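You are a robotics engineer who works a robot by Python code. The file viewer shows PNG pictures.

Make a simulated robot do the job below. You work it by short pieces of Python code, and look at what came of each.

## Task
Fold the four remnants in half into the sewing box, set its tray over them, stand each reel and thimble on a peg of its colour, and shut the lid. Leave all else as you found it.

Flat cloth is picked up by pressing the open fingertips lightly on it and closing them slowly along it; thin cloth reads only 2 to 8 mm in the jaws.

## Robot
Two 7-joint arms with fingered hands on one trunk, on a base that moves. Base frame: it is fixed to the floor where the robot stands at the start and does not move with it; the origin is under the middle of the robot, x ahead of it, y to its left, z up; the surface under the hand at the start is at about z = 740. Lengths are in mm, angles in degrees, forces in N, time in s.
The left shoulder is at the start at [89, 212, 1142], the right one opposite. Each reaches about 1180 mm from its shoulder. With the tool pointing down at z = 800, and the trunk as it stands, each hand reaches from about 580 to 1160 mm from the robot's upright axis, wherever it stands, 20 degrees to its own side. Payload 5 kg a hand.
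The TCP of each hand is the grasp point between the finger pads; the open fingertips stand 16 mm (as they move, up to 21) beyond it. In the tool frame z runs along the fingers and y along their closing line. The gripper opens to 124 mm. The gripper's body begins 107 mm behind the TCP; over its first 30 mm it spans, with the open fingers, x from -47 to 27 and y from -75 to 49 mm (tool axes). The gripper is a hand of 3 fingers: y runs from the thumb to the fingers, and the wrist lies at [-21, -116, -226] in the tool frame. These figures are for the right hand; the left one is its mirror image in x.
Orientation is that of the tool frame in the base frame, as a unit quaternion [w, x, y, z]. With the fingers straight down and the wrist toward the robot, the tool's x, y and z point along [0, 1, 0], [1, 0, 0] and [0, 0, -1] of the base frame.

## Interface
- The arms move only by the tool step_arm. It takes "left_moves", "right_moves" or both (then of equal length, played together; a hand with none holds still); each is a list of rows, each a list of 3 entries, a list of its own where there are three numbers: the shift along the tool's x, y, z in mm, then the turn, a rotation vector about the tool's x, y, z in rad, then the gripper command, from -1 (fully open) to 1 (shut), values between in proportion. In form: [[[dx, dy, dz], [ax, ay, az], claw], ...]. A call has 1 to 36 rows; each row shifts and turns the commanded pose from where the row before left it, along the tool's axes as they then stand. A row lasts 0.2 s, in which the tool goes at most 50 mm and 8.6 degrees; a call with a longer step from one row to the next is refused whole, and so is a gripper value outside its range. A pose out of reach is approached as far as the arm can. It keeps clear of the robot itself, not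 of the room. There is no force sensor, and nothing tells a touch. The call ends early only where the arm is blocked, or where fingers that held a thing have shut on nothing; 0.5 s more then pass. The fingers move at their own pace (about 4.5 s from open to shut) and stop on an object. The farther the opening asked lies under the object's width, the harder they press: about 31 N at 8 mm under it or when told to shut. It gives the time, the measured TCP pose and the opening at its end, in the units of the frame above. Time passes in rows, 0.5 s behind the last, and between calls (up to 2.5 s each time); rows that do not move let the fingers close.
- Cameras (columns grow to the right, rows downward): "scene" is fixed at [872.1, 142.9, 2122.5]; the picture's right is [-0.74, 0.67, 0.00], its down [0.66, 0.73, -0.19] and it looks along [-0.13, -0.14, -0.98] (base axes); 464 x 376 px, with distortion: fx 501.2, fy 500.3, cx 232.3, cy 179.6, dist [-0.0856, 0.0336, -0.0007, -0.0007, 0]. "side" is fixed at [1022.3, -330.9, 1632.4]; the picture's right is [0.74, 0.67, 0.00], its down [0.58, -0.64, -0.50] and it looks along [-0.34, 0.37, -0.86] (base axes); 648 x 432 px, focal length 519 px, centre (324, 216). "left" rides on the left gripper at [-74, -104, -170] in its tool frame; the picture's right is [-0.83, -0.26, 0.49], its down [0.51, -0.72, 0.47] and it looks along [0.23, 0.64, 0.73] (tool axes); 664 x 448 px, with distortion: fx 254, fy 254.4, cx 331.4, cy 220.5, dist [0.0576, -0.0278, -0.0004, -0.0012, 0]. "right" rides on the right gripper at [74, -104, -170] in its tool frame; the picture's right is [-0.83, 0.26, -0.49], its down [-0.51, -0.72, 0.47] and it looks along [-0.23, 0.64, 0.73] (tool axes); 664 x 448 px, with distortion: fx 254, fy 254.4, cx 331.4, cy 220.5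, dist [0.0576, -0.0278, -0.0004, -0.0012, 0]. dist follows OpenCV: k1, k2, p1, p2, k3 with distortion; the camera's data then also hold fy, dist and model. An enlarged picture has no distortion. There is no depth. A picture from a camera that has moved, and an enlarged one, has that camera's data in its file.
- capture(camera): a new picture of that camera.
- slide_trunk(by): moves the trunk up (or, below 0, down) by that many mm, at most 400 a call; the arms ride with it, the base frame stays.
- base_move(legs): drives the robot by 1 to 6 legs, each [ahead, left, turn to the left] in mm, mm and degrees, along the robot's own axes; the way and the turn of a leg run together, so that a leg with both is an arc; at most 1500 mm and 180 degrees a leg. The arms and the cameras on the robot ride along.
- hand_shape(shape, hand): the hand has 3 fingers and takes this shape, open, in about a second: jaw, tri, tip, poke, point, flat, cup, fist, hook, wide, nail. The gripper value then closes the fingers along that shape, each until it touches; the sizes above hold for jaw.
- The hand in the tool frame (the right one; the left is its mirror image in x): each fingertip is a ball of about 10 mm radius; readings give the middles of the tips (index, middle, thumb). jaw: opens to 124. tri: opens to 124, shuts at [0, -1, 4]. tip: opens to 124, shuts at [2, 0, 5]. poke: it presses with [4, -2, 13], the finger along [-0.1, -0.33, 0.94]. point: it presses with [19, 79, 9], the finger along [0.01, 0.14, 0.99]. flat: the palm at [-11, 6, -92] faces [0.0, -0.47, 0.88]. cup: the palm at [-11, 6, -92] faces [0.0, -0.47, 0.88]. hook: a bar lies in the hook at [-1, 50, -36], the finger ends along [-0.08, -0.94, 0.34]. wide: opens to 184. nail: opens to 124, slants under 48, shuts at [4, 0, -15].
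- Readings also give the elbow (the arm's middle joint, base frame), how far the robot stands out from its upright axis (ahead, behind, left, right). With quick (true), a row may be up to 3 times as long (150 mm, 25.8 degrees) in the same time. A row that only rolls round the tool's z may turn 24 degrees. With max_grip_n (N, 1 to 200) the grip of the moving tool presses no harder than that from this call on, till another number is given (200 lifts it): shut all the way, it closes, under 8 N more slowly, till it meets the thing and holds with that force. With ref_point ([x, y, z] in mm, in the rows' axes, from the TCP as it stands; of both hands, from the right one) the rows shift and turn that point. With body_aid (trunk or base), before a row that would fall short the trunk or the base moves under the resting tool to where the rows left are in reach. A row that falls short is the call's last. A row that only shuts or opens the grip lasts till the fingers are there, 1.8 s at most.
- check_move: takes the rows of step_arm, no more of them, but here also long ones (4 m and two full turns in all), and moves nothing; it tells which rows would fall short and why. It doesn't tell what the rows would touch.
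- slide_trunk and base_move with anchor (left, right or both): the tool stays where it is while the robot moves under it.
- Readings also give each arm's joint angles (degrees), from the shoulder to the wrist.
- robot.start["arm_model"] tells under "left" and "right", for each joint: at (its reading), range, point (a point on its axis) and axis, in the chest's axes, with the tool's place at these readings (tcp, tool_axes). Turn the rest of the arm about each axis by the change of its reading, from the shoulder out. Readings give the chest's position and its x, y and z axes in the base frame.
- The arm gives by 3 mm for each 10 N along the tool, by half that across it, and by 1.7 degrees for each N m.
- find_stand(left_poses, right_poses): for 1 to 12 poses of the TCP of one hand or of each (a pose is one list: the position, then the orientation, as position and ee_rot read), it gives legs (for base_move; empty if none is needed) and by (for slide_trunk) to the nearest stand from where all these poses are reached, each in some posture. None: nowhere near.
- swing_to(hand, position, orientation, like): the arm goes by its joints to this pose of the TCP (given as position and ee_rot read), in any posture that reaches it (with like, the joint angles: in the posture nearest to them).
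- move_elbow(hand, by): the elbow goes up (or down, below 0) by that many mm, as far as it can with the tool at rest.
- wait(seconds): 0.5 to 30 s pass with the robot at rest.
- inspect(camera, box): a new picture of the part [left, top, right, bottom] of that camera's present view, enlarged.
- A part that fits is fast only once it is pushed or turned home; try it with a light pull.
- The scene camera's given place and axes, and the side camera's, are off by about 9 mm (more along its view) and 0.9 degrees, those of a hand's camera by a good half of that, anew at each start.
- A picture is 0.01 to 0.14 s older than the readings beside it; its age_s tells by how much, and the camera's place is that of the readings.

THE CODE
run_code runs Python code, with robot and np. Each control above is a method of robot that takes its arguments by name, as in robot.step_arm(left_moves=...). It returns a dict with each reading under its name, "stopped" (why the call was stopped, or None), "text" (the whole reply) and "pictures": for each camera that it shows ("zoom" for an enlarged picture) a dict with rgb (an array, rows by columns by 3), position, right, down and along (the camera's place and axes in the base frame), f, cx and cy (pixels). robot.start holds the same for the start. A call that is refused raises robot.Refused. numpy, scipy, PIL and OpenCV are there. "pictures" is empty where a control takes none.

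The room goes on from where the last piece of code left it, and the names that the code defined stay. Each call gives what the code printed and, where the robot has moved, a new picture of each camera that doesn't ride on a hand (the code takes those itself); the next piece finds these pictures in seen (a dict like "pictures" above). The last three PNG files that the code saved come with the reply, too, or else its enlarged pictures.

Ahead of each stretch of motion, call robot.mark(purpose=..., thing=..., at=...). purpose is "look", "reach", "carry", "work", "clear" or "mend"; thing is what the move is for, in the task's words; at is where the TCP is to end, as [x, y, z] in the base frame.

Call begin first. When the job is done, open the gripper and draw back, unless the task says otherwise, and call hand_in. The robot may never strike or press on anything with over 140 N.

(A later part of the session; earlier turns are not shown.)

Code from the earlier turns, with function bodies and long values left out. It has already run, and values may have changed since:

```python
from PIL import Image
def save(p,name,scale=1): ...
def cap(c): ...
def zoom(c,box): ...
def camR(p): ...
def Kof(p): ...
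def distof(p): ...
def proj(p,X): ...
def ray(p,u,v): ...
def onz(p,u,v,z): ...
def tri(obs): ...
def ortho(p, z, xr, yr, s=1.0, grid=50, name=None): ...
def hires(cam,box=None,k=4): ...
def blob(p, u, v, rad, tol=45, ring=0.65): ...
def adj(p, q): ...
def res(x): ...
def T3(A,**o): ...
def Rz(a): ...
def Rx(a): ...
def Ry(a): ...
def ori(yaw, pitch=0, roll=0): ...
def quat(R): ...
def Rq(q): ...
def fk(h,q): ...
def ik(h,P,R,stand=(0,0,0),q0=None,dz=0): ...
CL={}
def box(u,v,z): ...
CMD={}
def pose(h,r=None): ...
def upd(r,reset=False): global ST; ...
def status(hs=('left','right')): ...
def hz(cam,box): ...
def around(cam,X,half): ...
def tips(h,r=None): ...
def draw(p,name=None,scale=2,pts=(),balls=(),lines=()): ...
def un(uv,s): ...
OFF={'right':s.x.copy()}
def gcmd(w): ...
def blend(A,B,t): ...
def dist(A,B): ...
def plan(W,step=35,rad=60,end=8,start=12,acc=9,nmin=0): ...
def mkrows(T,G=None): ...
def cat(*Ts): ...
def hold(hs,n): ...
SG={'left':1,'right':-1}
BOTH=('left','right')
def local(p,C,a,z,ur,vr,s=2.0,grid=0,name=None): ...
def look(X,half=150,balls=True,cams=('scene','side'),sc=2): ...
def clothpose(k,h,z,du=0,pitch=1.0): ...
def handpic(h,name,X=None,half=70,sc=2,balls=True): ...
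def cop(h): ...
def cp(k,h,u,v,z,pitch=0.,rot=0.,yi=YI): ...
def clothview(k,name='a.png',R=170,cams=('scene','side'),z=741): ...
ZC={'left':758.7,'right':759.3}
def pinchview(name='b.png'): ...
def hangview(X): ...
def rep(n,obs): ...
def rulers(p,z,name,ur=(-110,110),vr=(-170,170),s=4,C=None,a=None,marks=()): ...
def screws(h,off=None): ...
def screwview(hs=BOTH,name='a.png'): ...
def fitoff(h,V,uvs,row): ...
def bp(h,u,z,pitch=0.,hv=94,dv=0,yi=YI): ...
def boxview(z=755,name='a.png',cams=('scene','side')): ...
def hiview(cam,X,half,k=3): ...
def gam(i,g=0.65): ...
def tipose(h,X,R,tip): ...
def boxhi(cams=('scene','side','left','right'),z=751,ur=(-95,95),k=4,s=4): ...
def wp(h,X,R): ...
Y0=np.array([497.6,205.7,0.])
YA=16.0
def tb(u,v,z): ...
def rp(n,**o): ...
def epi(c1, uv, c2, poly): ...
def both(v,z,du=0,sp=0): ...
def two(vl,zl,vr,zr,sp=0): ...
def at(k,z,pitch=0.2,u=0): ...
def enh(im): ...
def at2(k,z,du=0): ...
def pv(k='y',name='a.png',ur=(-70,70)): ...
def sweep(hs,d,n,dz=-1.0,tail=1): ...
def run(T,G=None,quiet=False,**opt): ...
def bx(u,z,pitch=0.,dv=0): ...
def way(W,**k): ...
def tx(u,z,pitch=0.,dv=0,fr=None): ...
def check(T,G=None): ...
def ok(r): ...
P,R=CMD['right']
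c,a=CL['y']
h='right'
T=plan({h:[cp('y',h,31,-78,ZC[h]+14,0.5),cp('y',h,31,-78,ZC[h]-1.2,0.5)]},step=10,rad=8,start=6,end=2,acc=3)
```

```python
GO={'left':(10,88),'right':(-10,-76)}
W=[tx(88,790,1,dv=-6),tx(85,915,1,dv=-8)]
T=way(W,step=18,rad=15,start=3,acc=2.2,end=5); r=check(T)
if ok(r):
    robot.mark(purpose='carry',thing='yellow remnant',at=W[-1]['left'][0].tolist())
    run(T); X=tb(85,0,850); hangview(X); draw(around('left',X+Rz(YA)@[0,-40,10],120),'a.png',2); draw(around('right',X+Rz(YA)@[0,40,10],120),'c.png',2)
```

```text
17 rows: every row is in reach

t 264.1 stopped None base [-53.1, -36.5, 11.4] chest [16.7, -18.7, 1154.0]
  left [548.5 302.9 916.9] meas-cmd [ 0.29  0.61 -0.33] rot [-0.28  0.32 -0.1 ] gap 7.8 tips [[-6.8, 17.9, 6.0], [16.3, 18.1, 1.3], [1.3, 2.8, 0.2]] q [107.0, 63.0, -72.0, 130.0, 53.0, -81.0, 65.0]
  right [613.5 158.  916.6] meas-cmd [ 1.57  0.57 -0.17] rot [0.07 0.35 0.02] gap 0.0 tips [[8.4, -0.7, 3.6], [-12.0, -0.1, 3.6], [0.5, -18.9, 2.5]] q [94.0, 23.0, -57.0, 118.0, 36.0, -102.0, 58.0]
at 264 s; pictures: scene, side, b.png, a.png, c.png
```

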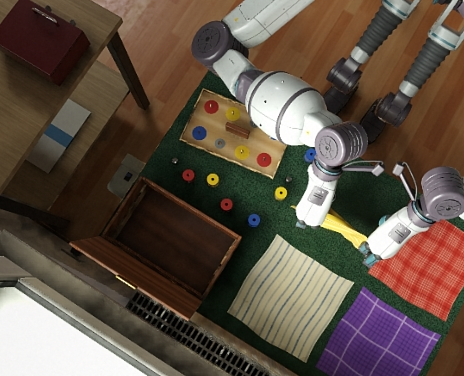

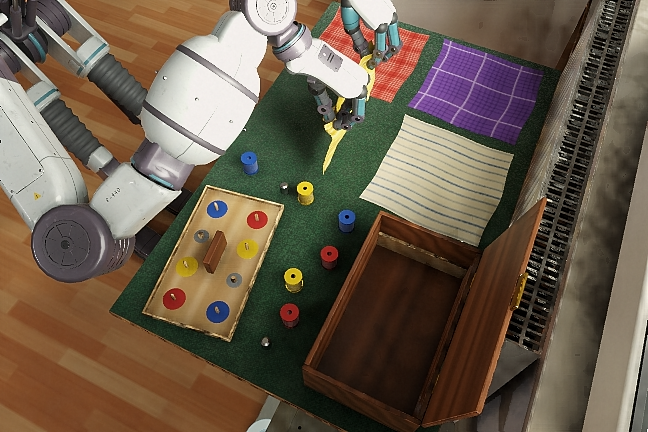

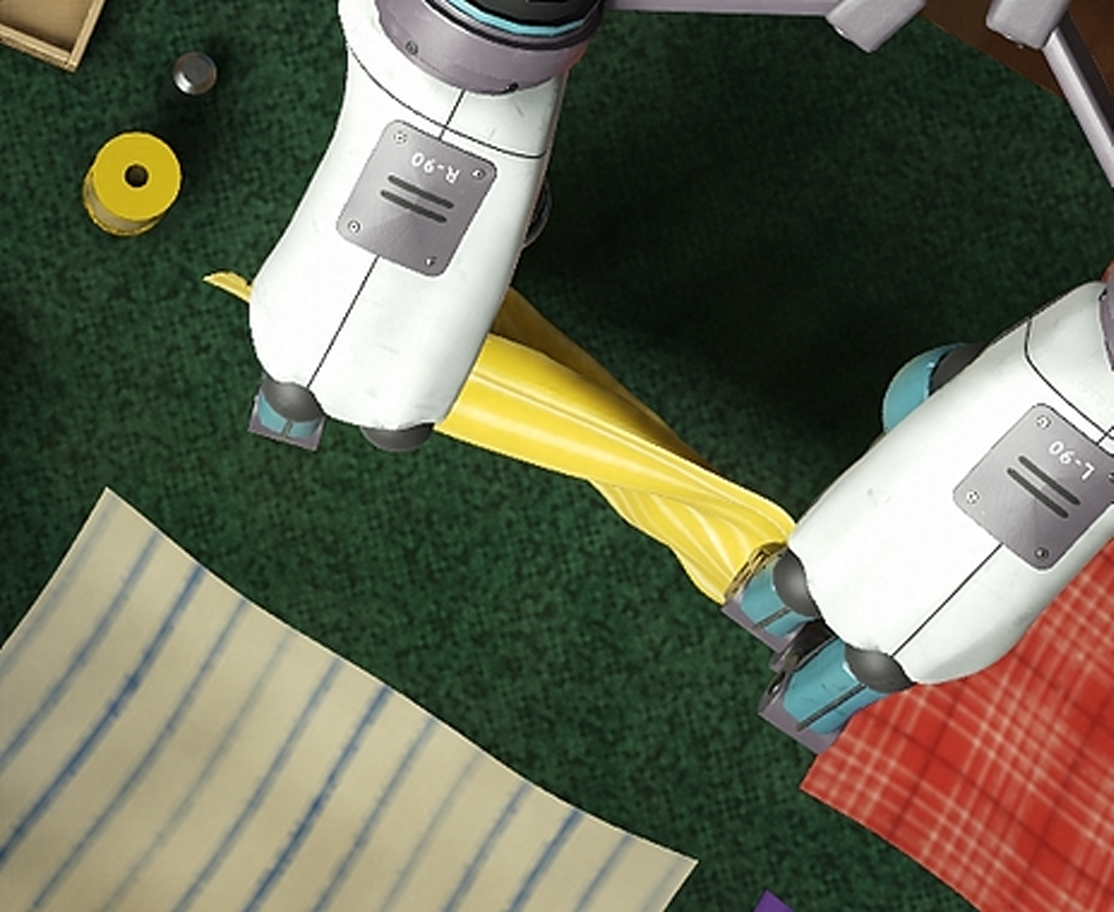

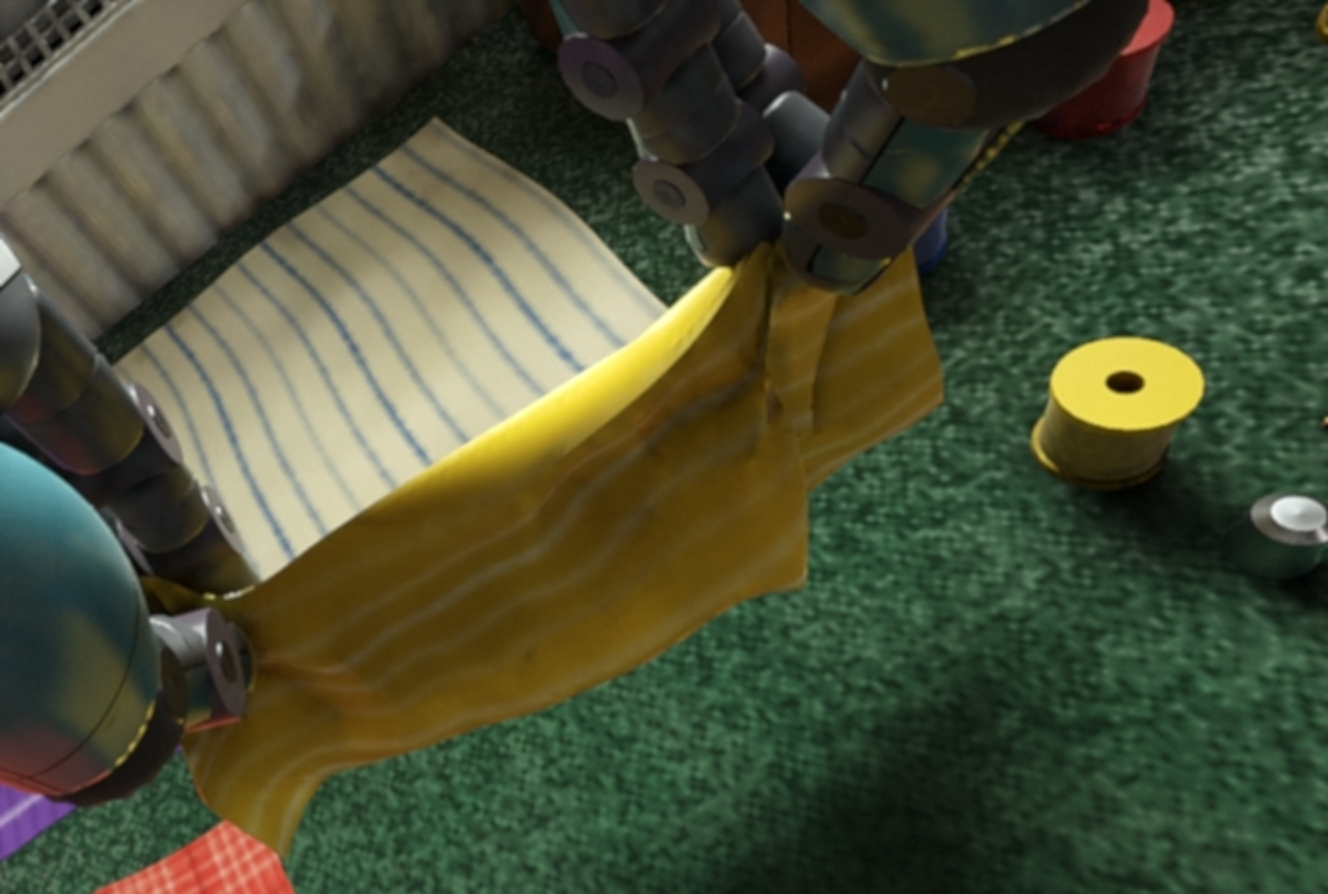

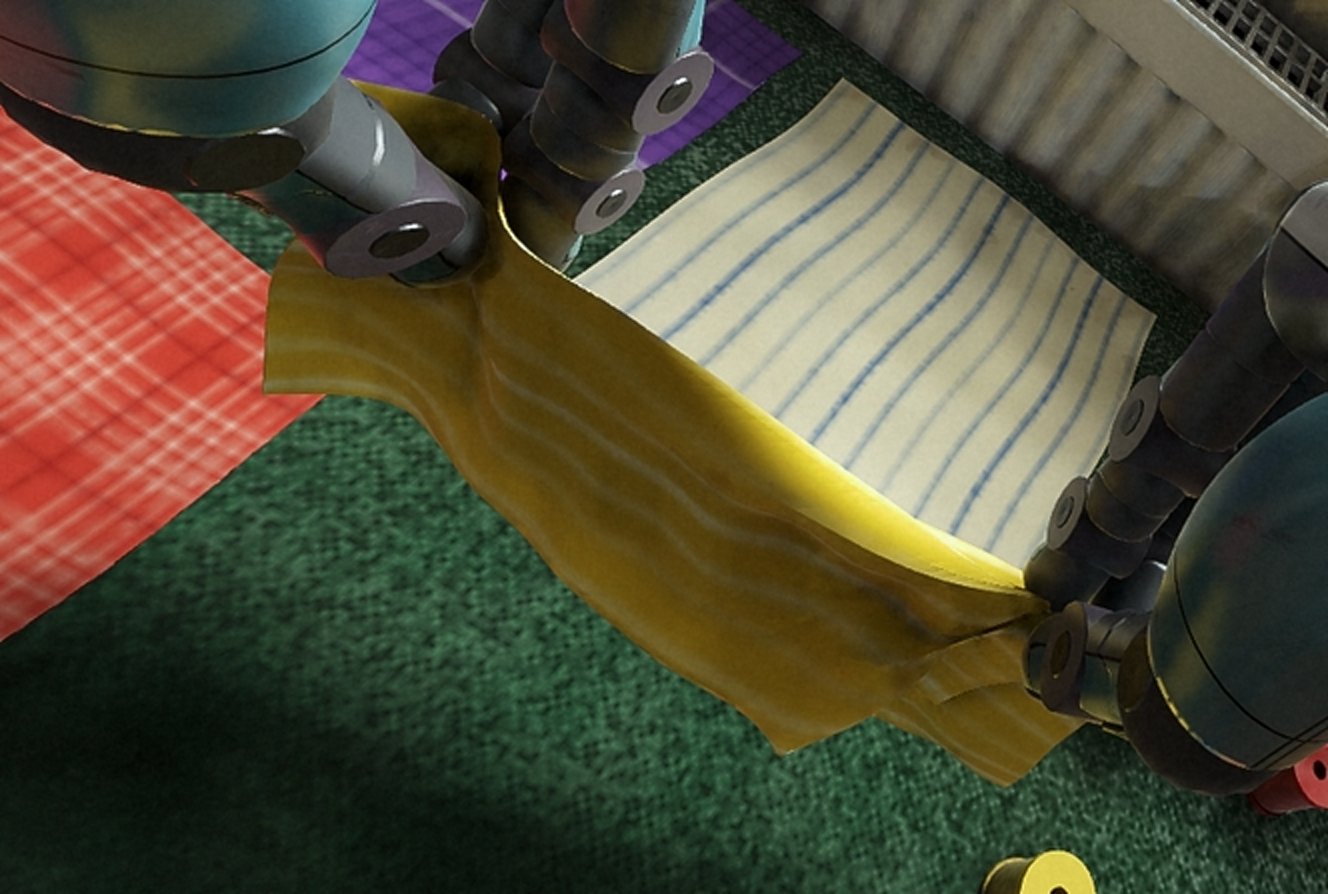

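```python
VV={'left':around('left',X+Rz(YA)@[0,-40,10],120),'right':around('right',X+Rz(YA)@[0,40,10],120),'side':around('side',X,160),'scene':around('scene',X,150)}
rp('near right',left=un((805,588),2),right=un((783,753),2))
rp('far right',left=un((941,402),2),right=un((1008,785),2),scene=un((204,278),2.4))
rp('near left',left=un((283,860),2),right=un((264,391),2))
for h in BOTH: print(h,Rz(YA).T@(tips(h).mean(0)+OFF[h]-Y0))
draw(VV['side'],'a.png',2)
```

```text
near right [ 51.51 -48.74 818.45] [1.94 1.94]
far right [  86.88 -127.87  788.27] [2.38 2.97 1.36]
near left [ 58.86 114.23 833.65] [1.33 1.33]
left [ 88.77  83.74 912.13]
right [ 90.23 -84.54 911.68]
at 264 s; pictures: a.png
```

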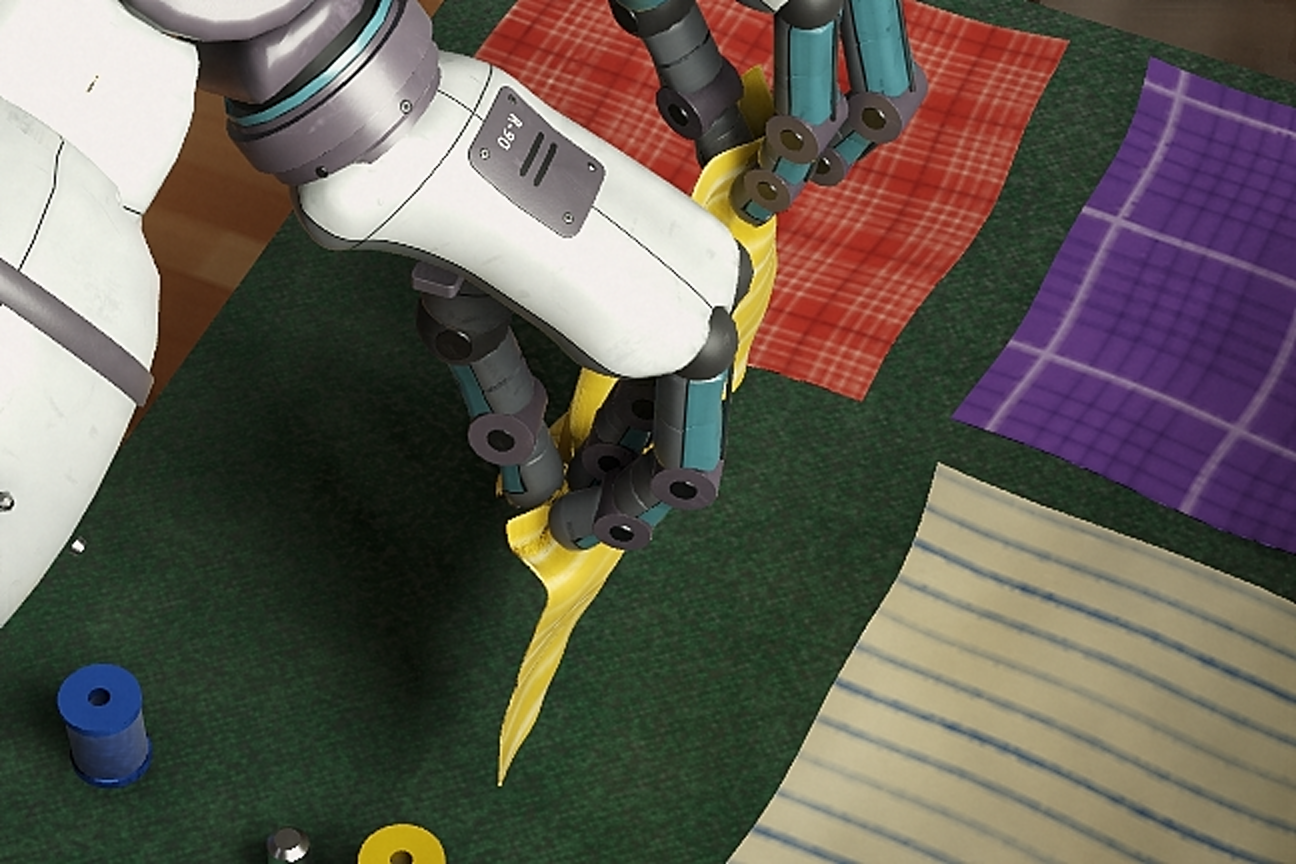

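```python
Xc=tb(70,-65,855)
p=around('left',Xc,65); im=draw(p,None,2); Image.fromarray(np.clip((im/255.)**0.7*255,0,255).astype(np.uint8)).save('a.png')
p=around('right',Xc,65); im=draw(p,None,2); Image.fromarray(np.clip((im/255.)**0.7*255,0,255).astype(np.uint8)).save('b.png')
p=around('side',Xc,65); im=draw(p,'c.png',2)
```

```text
at 264 s; pictures: a.png, b.png, c.png
```

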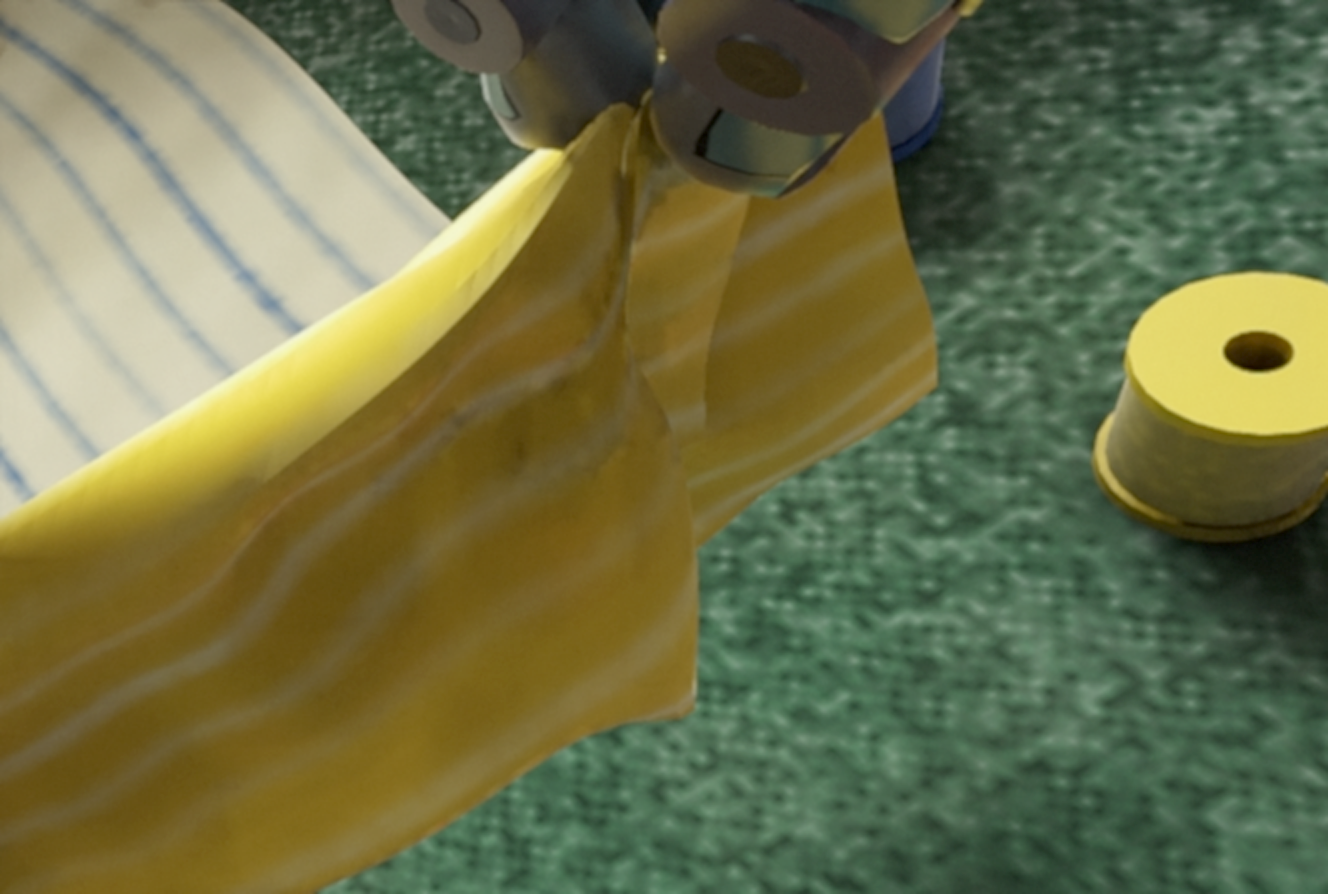

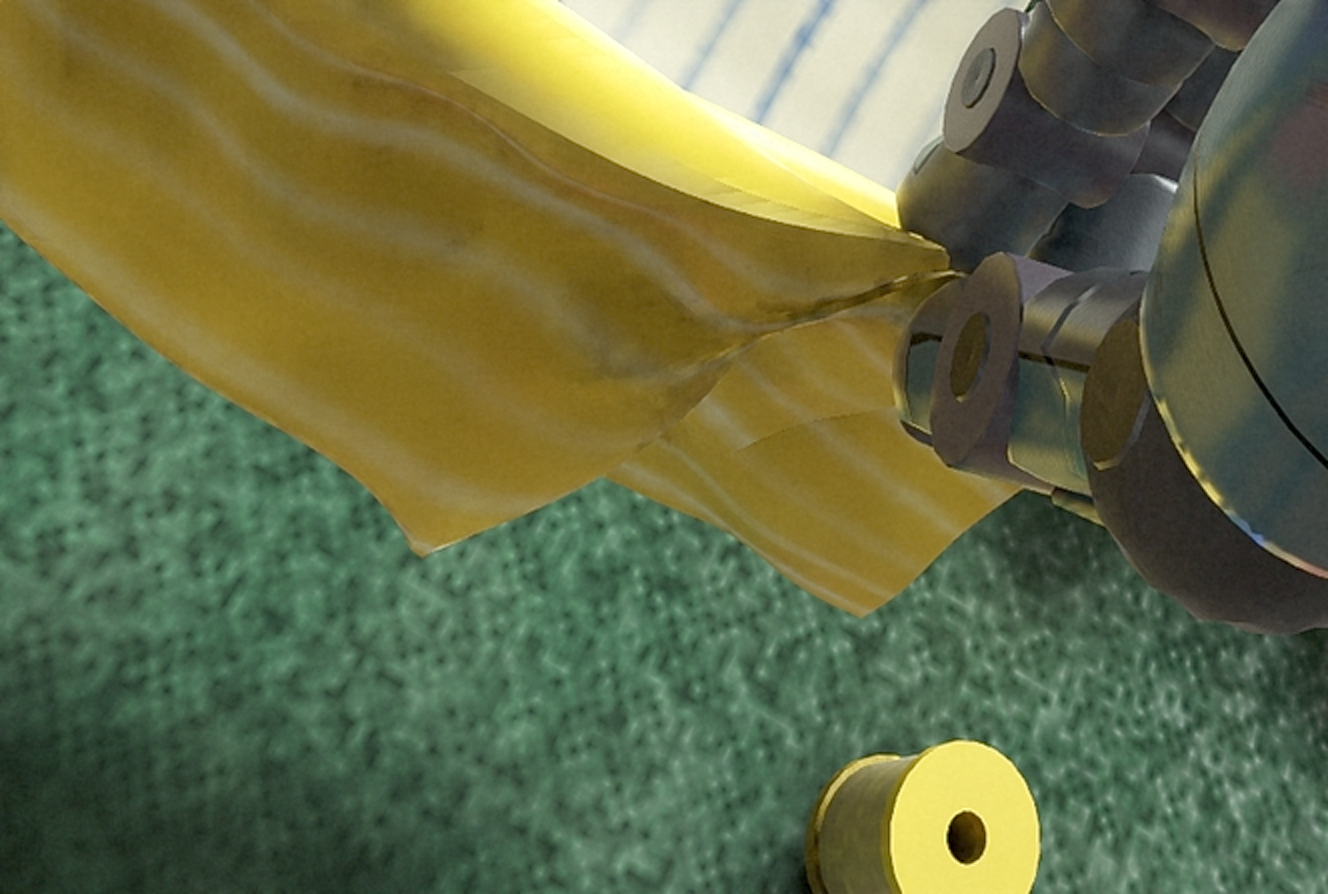

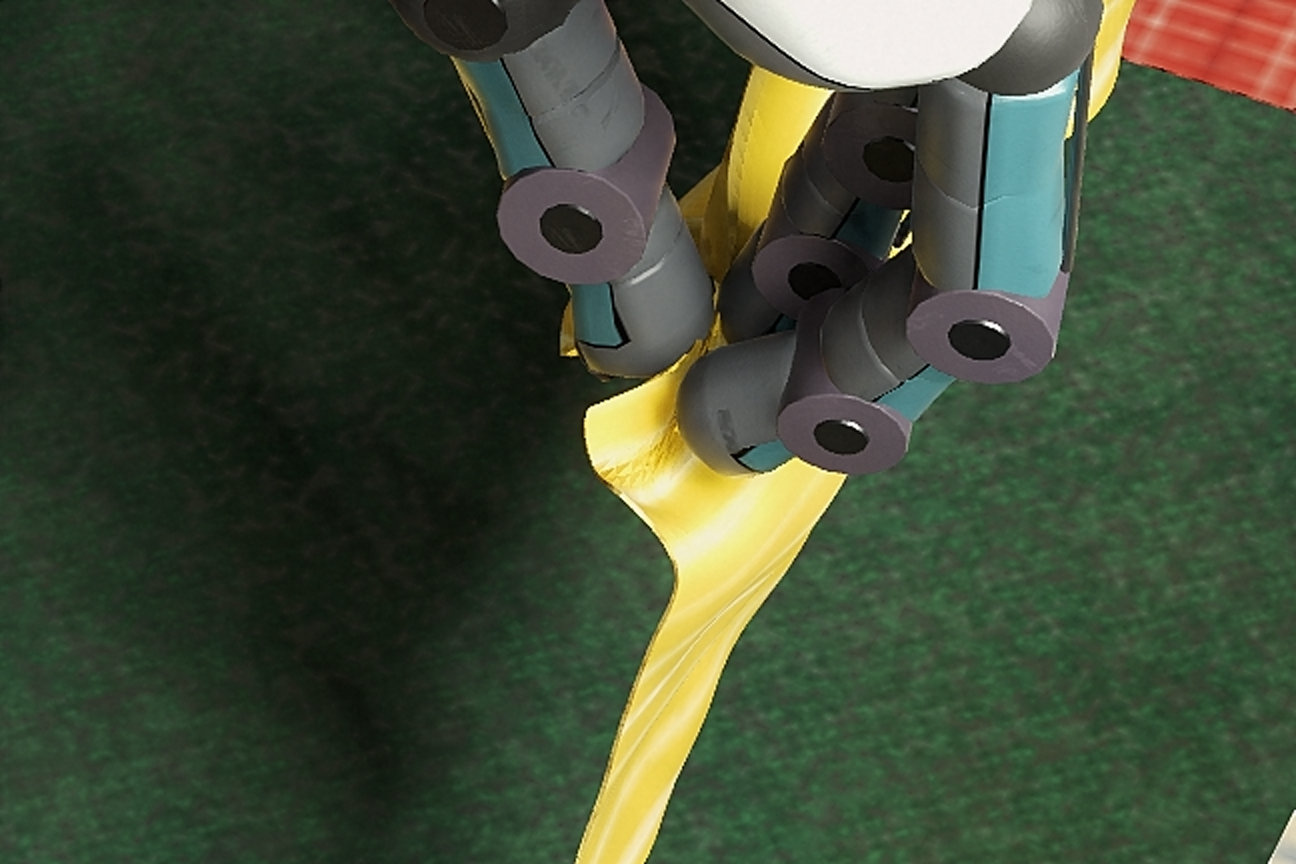

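```python
GO={'left':(10,92),'right':(-10,-82)}
robot.mark(purpose='work',thing='yellow remnant: draw the fold taut',at=tx(85,915,1,dv=-8)['left'][0].tolist())
run(way([tx(85,915,1,dv=-8)],step=4,start=4,end=2,nmin=2))
for h in BOTH: print(h,Rz(YA).T@(pose(h)[0]-CMD[h][0]))
draw(around('left',X+Rz(YA)@[0,-40,10],120),'a.png',2); draw(around('right',X+Rz(YA)@[0,40,10],120),'c.png',2)
```

```text
t 265.3 stopped None base [-53.1, -36.5, 11.4] chest [16.6, -18.8, 1153.9]
  left [547.7 305.  916.6] meas-cmd [ 0.59 -1.14 -0.63] rot [-0.28  0.33 -0.19] gap 7.8 tips [[-6.8, 17.9, 6.0], [16.6, 17.8, 1.0], [1.3, 2.8, 0.2]] q [107.0, 63.0, -72.0, 130.0, 53.0, -81.0, 65.0]
  right [614.4 153.4 917.1] meas-cmd [0.81 1.74 0.33] rot [0.22 0.38 0.18] gap 0.0 tips [[8.4, -0.7, 3.6], [-12.0, -0.1, 3.6], [0.5, -18.9, 2.5]] q [94.0, 24.0, -57.0, 118.0, 37.0, -102.0, 58.0]
left [ 0.26 -1.26 -0.63]
right [1.26 1.45 0.33]
at 266 s; pictures: scene, side, a.png, c.png
```

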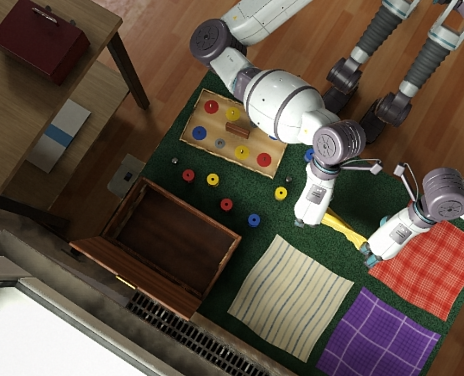

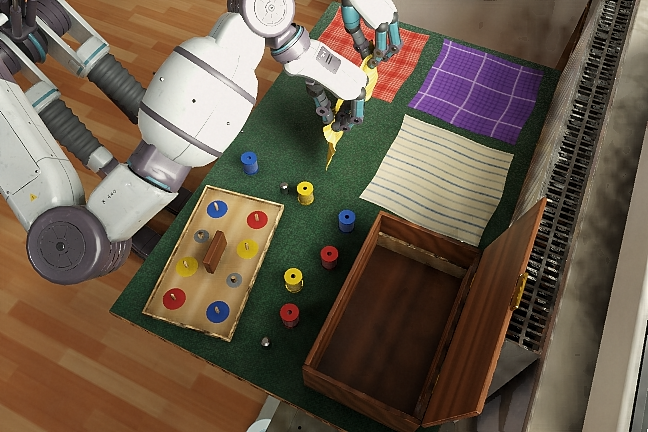

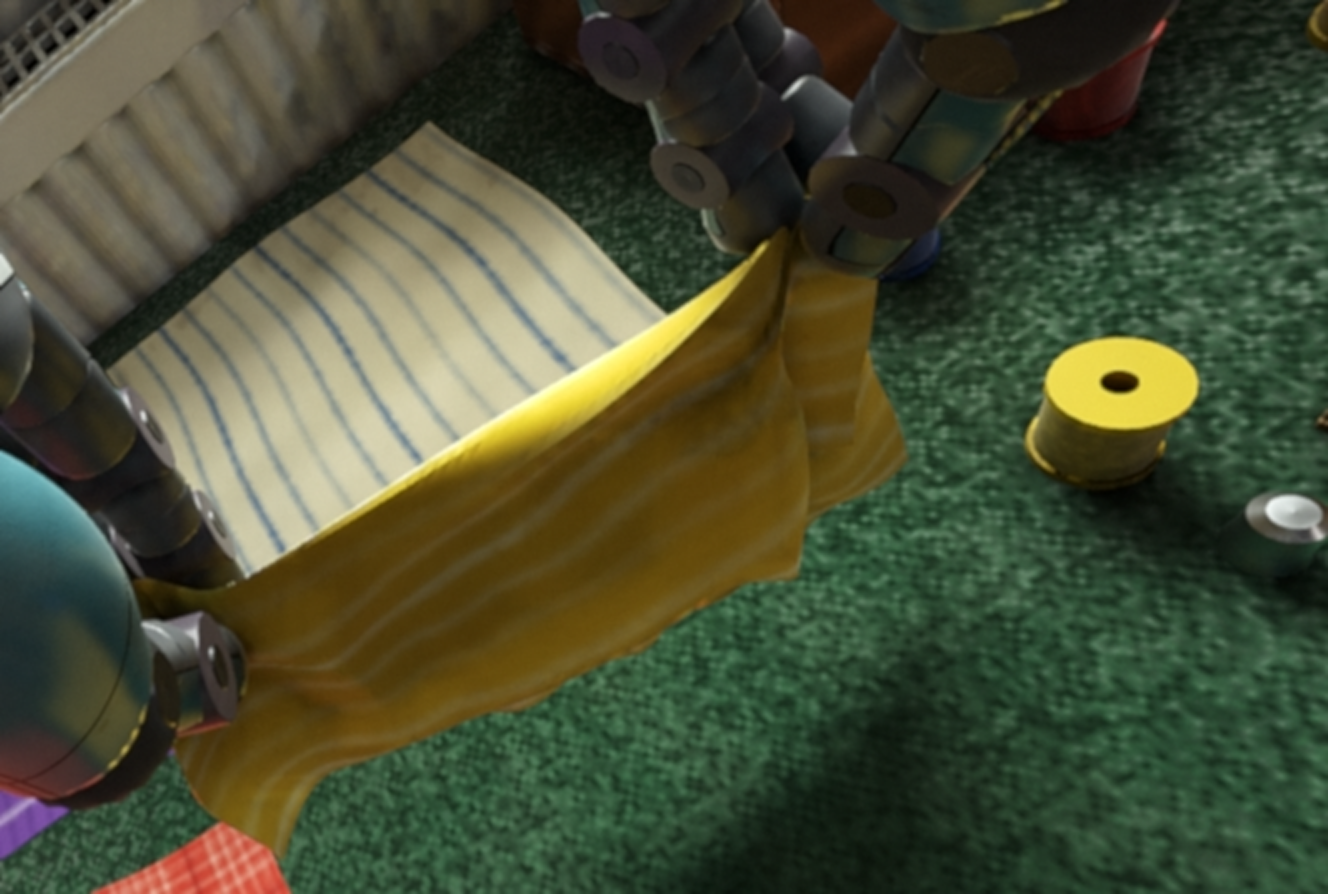

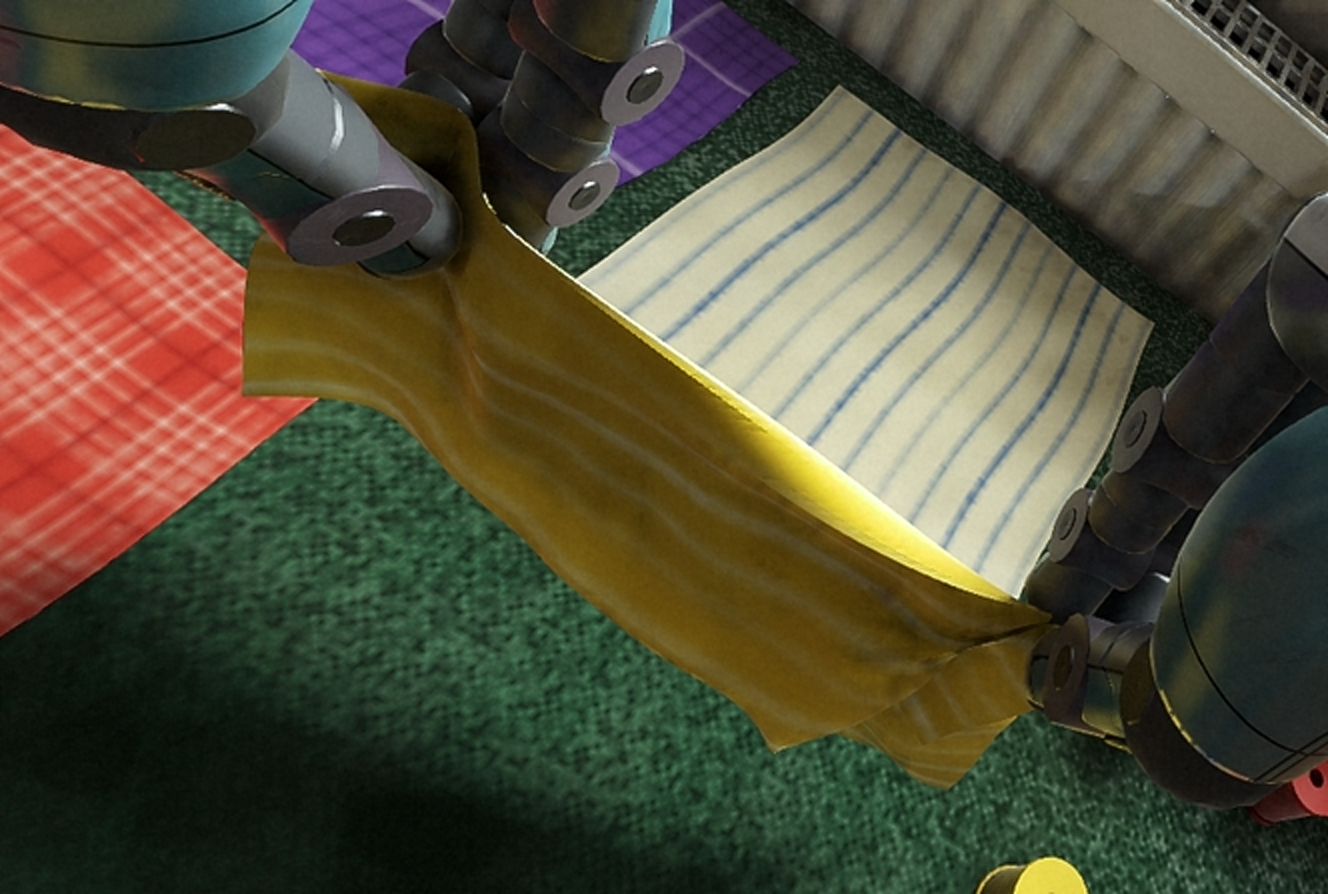

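```python
VV={'left':around('left',X+Rz(YA)@[0,-40,10],120),'right':around('right',X+Rz(YA)@[0,40,10],120)}
rp('near right',left=un((852,441),2),right=un((921,742),2))
rp('flute',left=un((797,576),2),right=un((775,751),2))
rp('far right',left=un((905,457),2),right=un((948,788),2))
rp('near left',left=un((281,857),2),right=un((243,394),2))
draw(around('scene',X,140),'a.png',2.4); draw(around('side',X,140),'b.png',2)
```

```text
near right [ 74.96 -84.86 825.68] [1.88 1.88]
flute [ 50.92 -47.18 828.53] [1.54 1.54]
far right [  88.83 -119.27  758.19] [2.05 2.05]
near left [ 55.69 110.86 842.18] [0.71 0.71]
at 266 s; pictures: a.png, b.png
```

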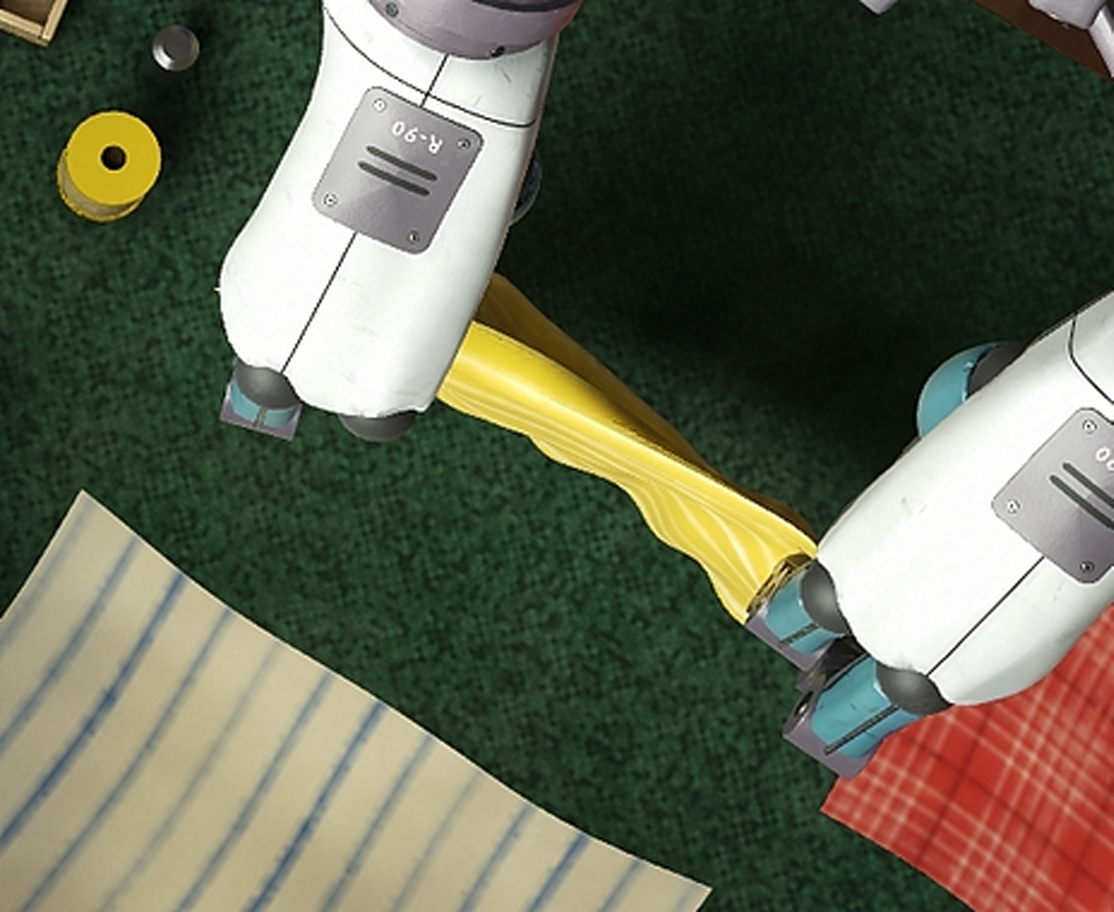

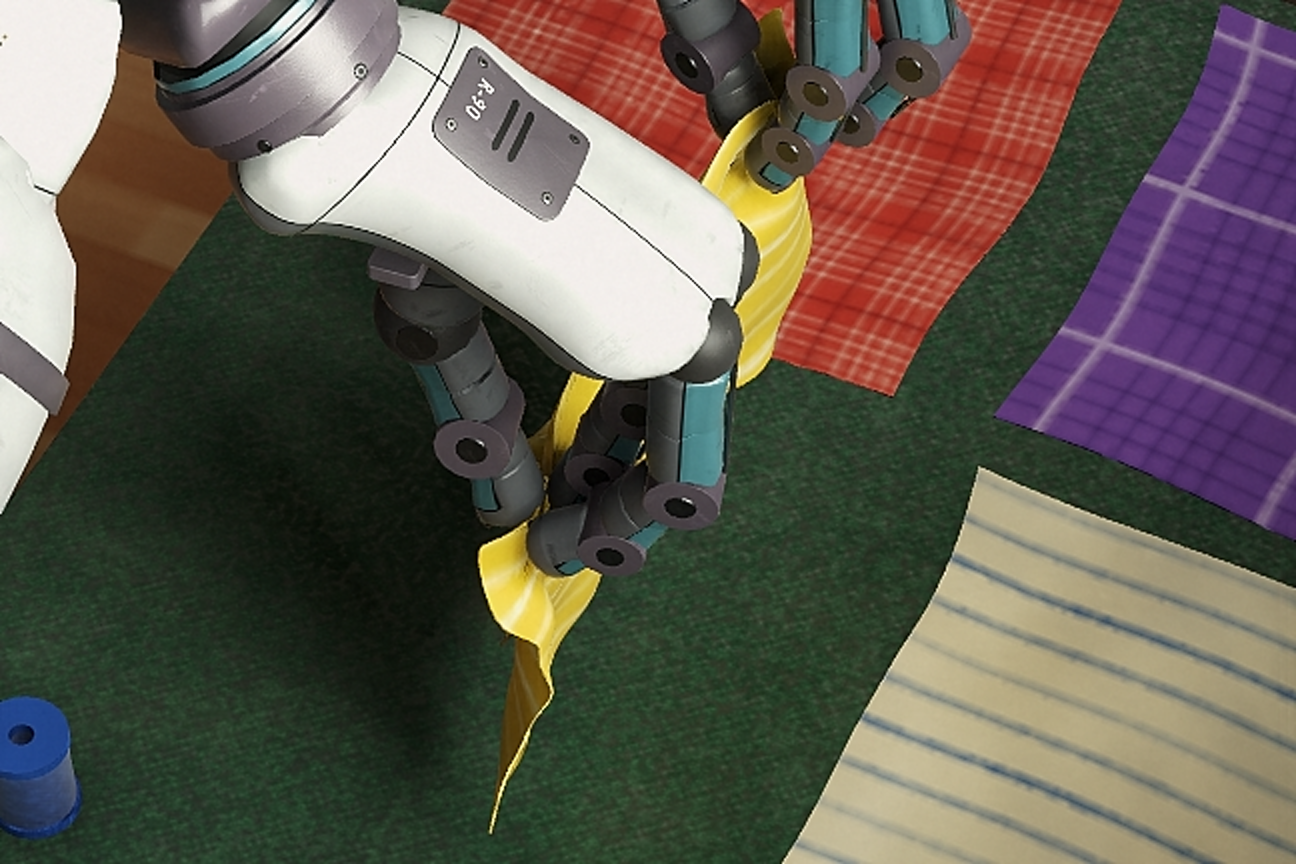

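```python
GO={'left':(10,91),'right':(-10,-81)}
def mix(a_,b_): return {'left':a_['left'],'right':b_['right']}
W=[mix(tx(132,912,1,dv=-8),tx(130,906,1,dv=-8)),mix(tx(128,868,0,dv=-8),tx(104,868,0,dv=-8)),mix(tx(8,769,0,dv=-9),tx(-18,769,0,dv=-7))]
T=way(W,step=16,rad=14,start=5,acc=4,end=4); r=check(T)
if ok(r):
    robot.mark(purpose='mend',thing='yellow remnant: lay it down to take it by the edge',at=W[-1]['left'][0].tolist())
    run(T,quiet=True)
    run(hold(BOTH,1),gcmd(18),quiet=True)
    W2={h:[(CMD[h][0]+[0,0,34]+Rz(YA)@[-2,0,0],CMD[h][1]),cp('y',h,40,SG[h]*95-4,815,0.4)] for h in BOTH}
    T=plan(W2,step=16,start=7,acc=5,end=6,rad=15); r=check(T)
    if ok(r): run(T,[gcmd(18)]*2+[gcmd(56)])
    hangview(tb(60,0,760)); clothview('y',R=150)
```

```text
19 rows: every row is in reach

10 rows: every row is in reach

t 273.9 stopped None base [-53.1, -36.5, 11.4] chest [16.8, -19.0, 1153.3]
  left [550.5 312.9 814.9] meas-cmd [ 0.28 -0.33 -0.1 ] rot [-0.2   0.06 -0.1 ] gap 52.5 tips [[-9.2, 36.3, 5.8], [14.8, 36.4, 5.4], [0.4, -38.8, 4.2]] q [98.0, 63.0, -76.0, 128.0, 43.0, -73.0, 67.0]
  right [603.4 138.3 814.4] meas-cmd [ 1.41  0.41 -0.6 ] rot [ 0.1   0.34 -0.08] gap 54.1 tips [[8.4, 37.3, 5.4], [-16.1, 36.3, 5.4], [-0.7, -37.9, 3.4]] q [86.0, 28.0, -62.0, 119.0, 30.0, -94.0, 59.0]
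at 274 s; pictures: scene, side, b.png, c.png, a.png
```

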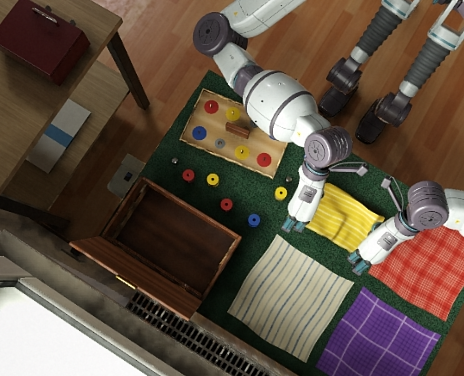

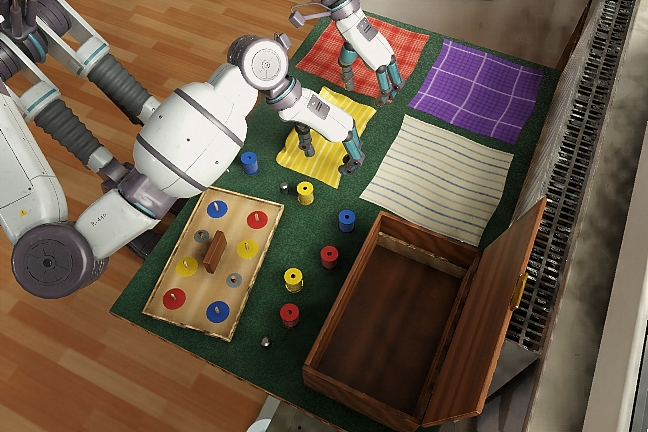

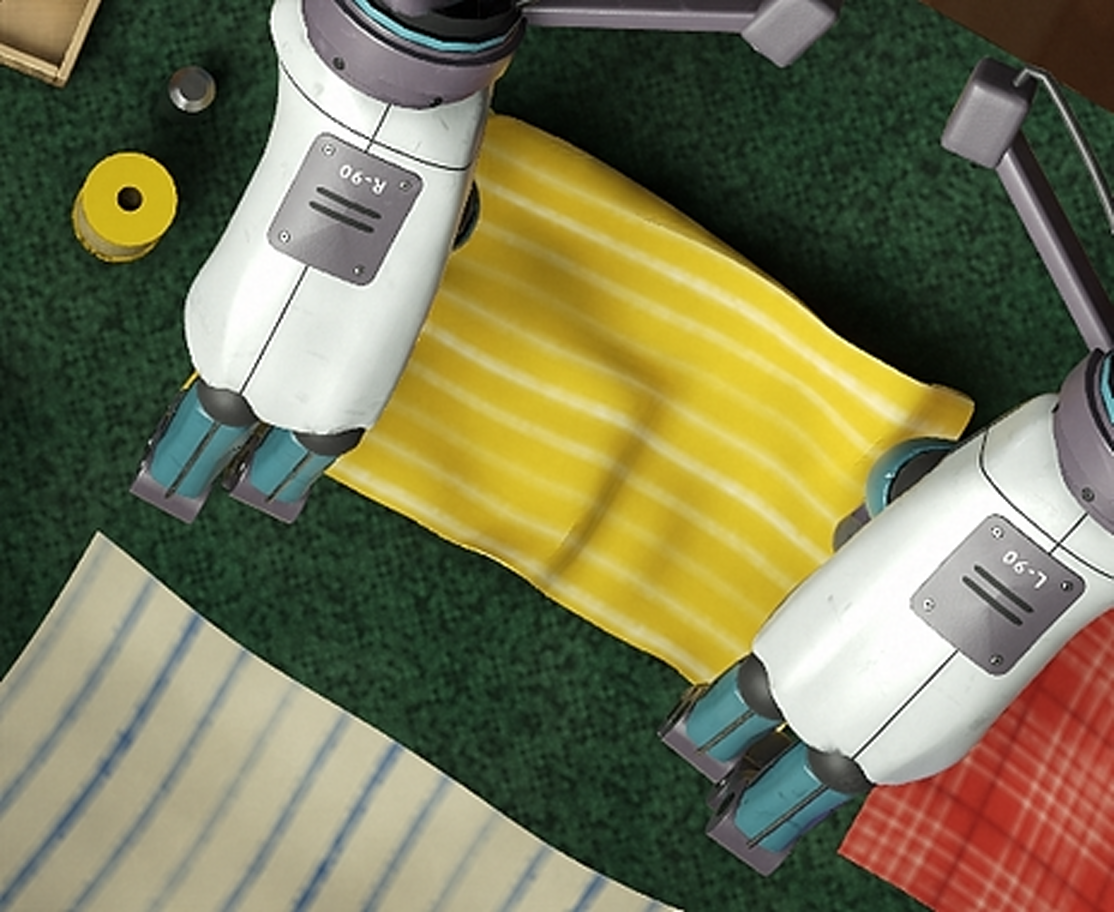

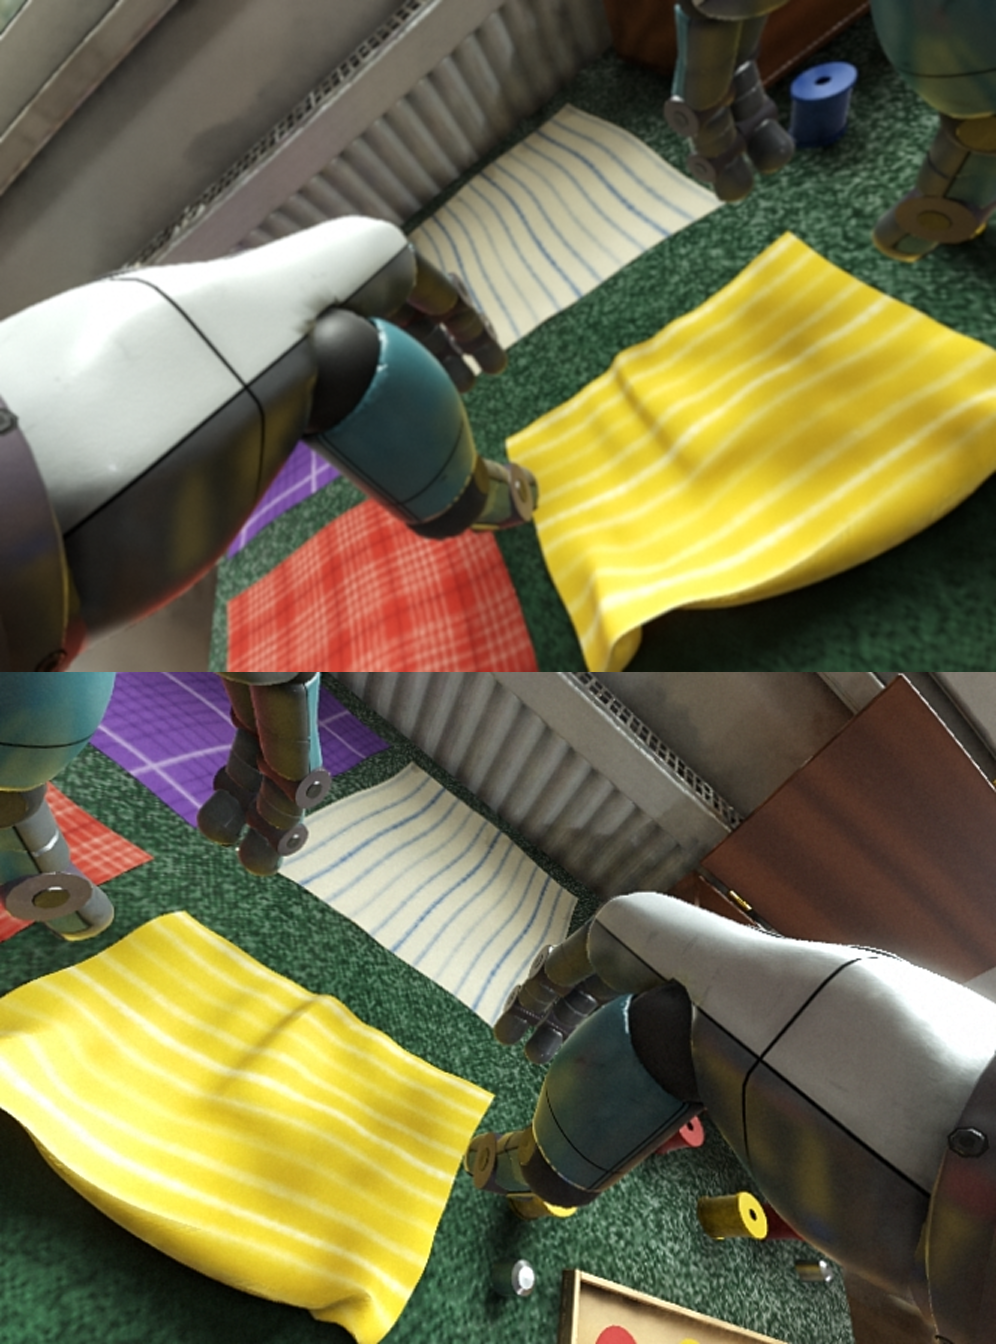

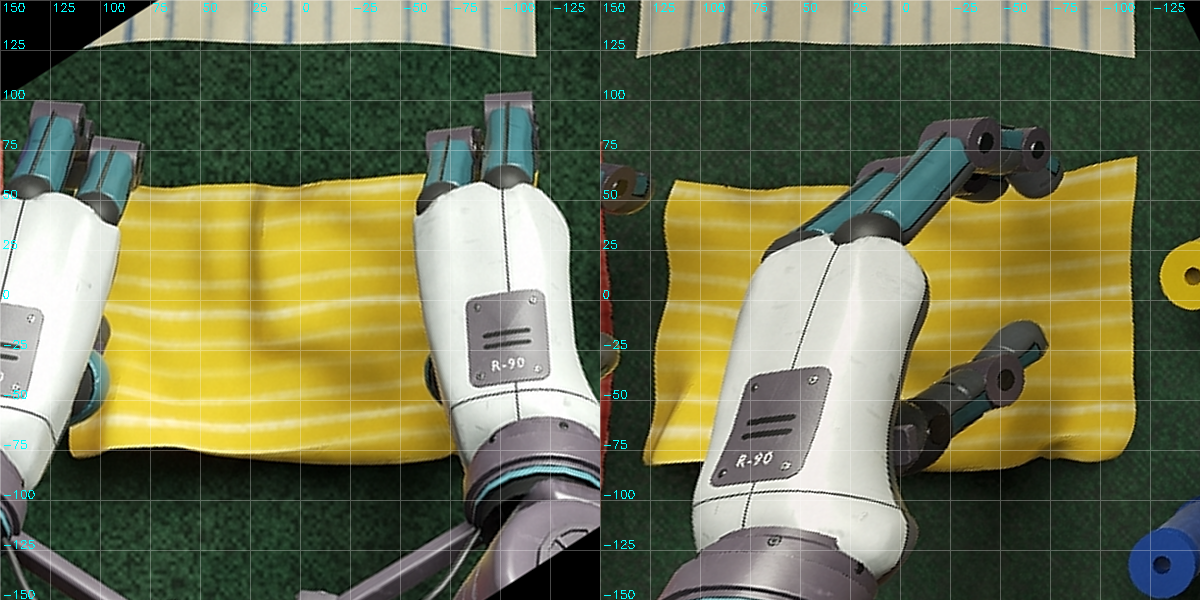

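```python
c,a=CL['y']
pl=around('right',c+Rz(a)@[-40,60,0],130); pr=around('left',c+Rz(a)@[-40,-60,0],130); ps=around('side',c,135); pc=around('scene',c,135)
ur=(-110,20)
Image.fromarray(np.vstack([np.hstack([local(p,c,a,745,ur,(0,140),3.6,grid=10) for p in (pl,ps,pc)]),np.hstack([local(p,c,a,745,ur,(-140,0),3.6,grid=10) for p in (pr,ps,pc)])])).save('a.png')
draw(ps,'b.png',2)
```

```text
at 274 s; pictures: a.png, b.png
```

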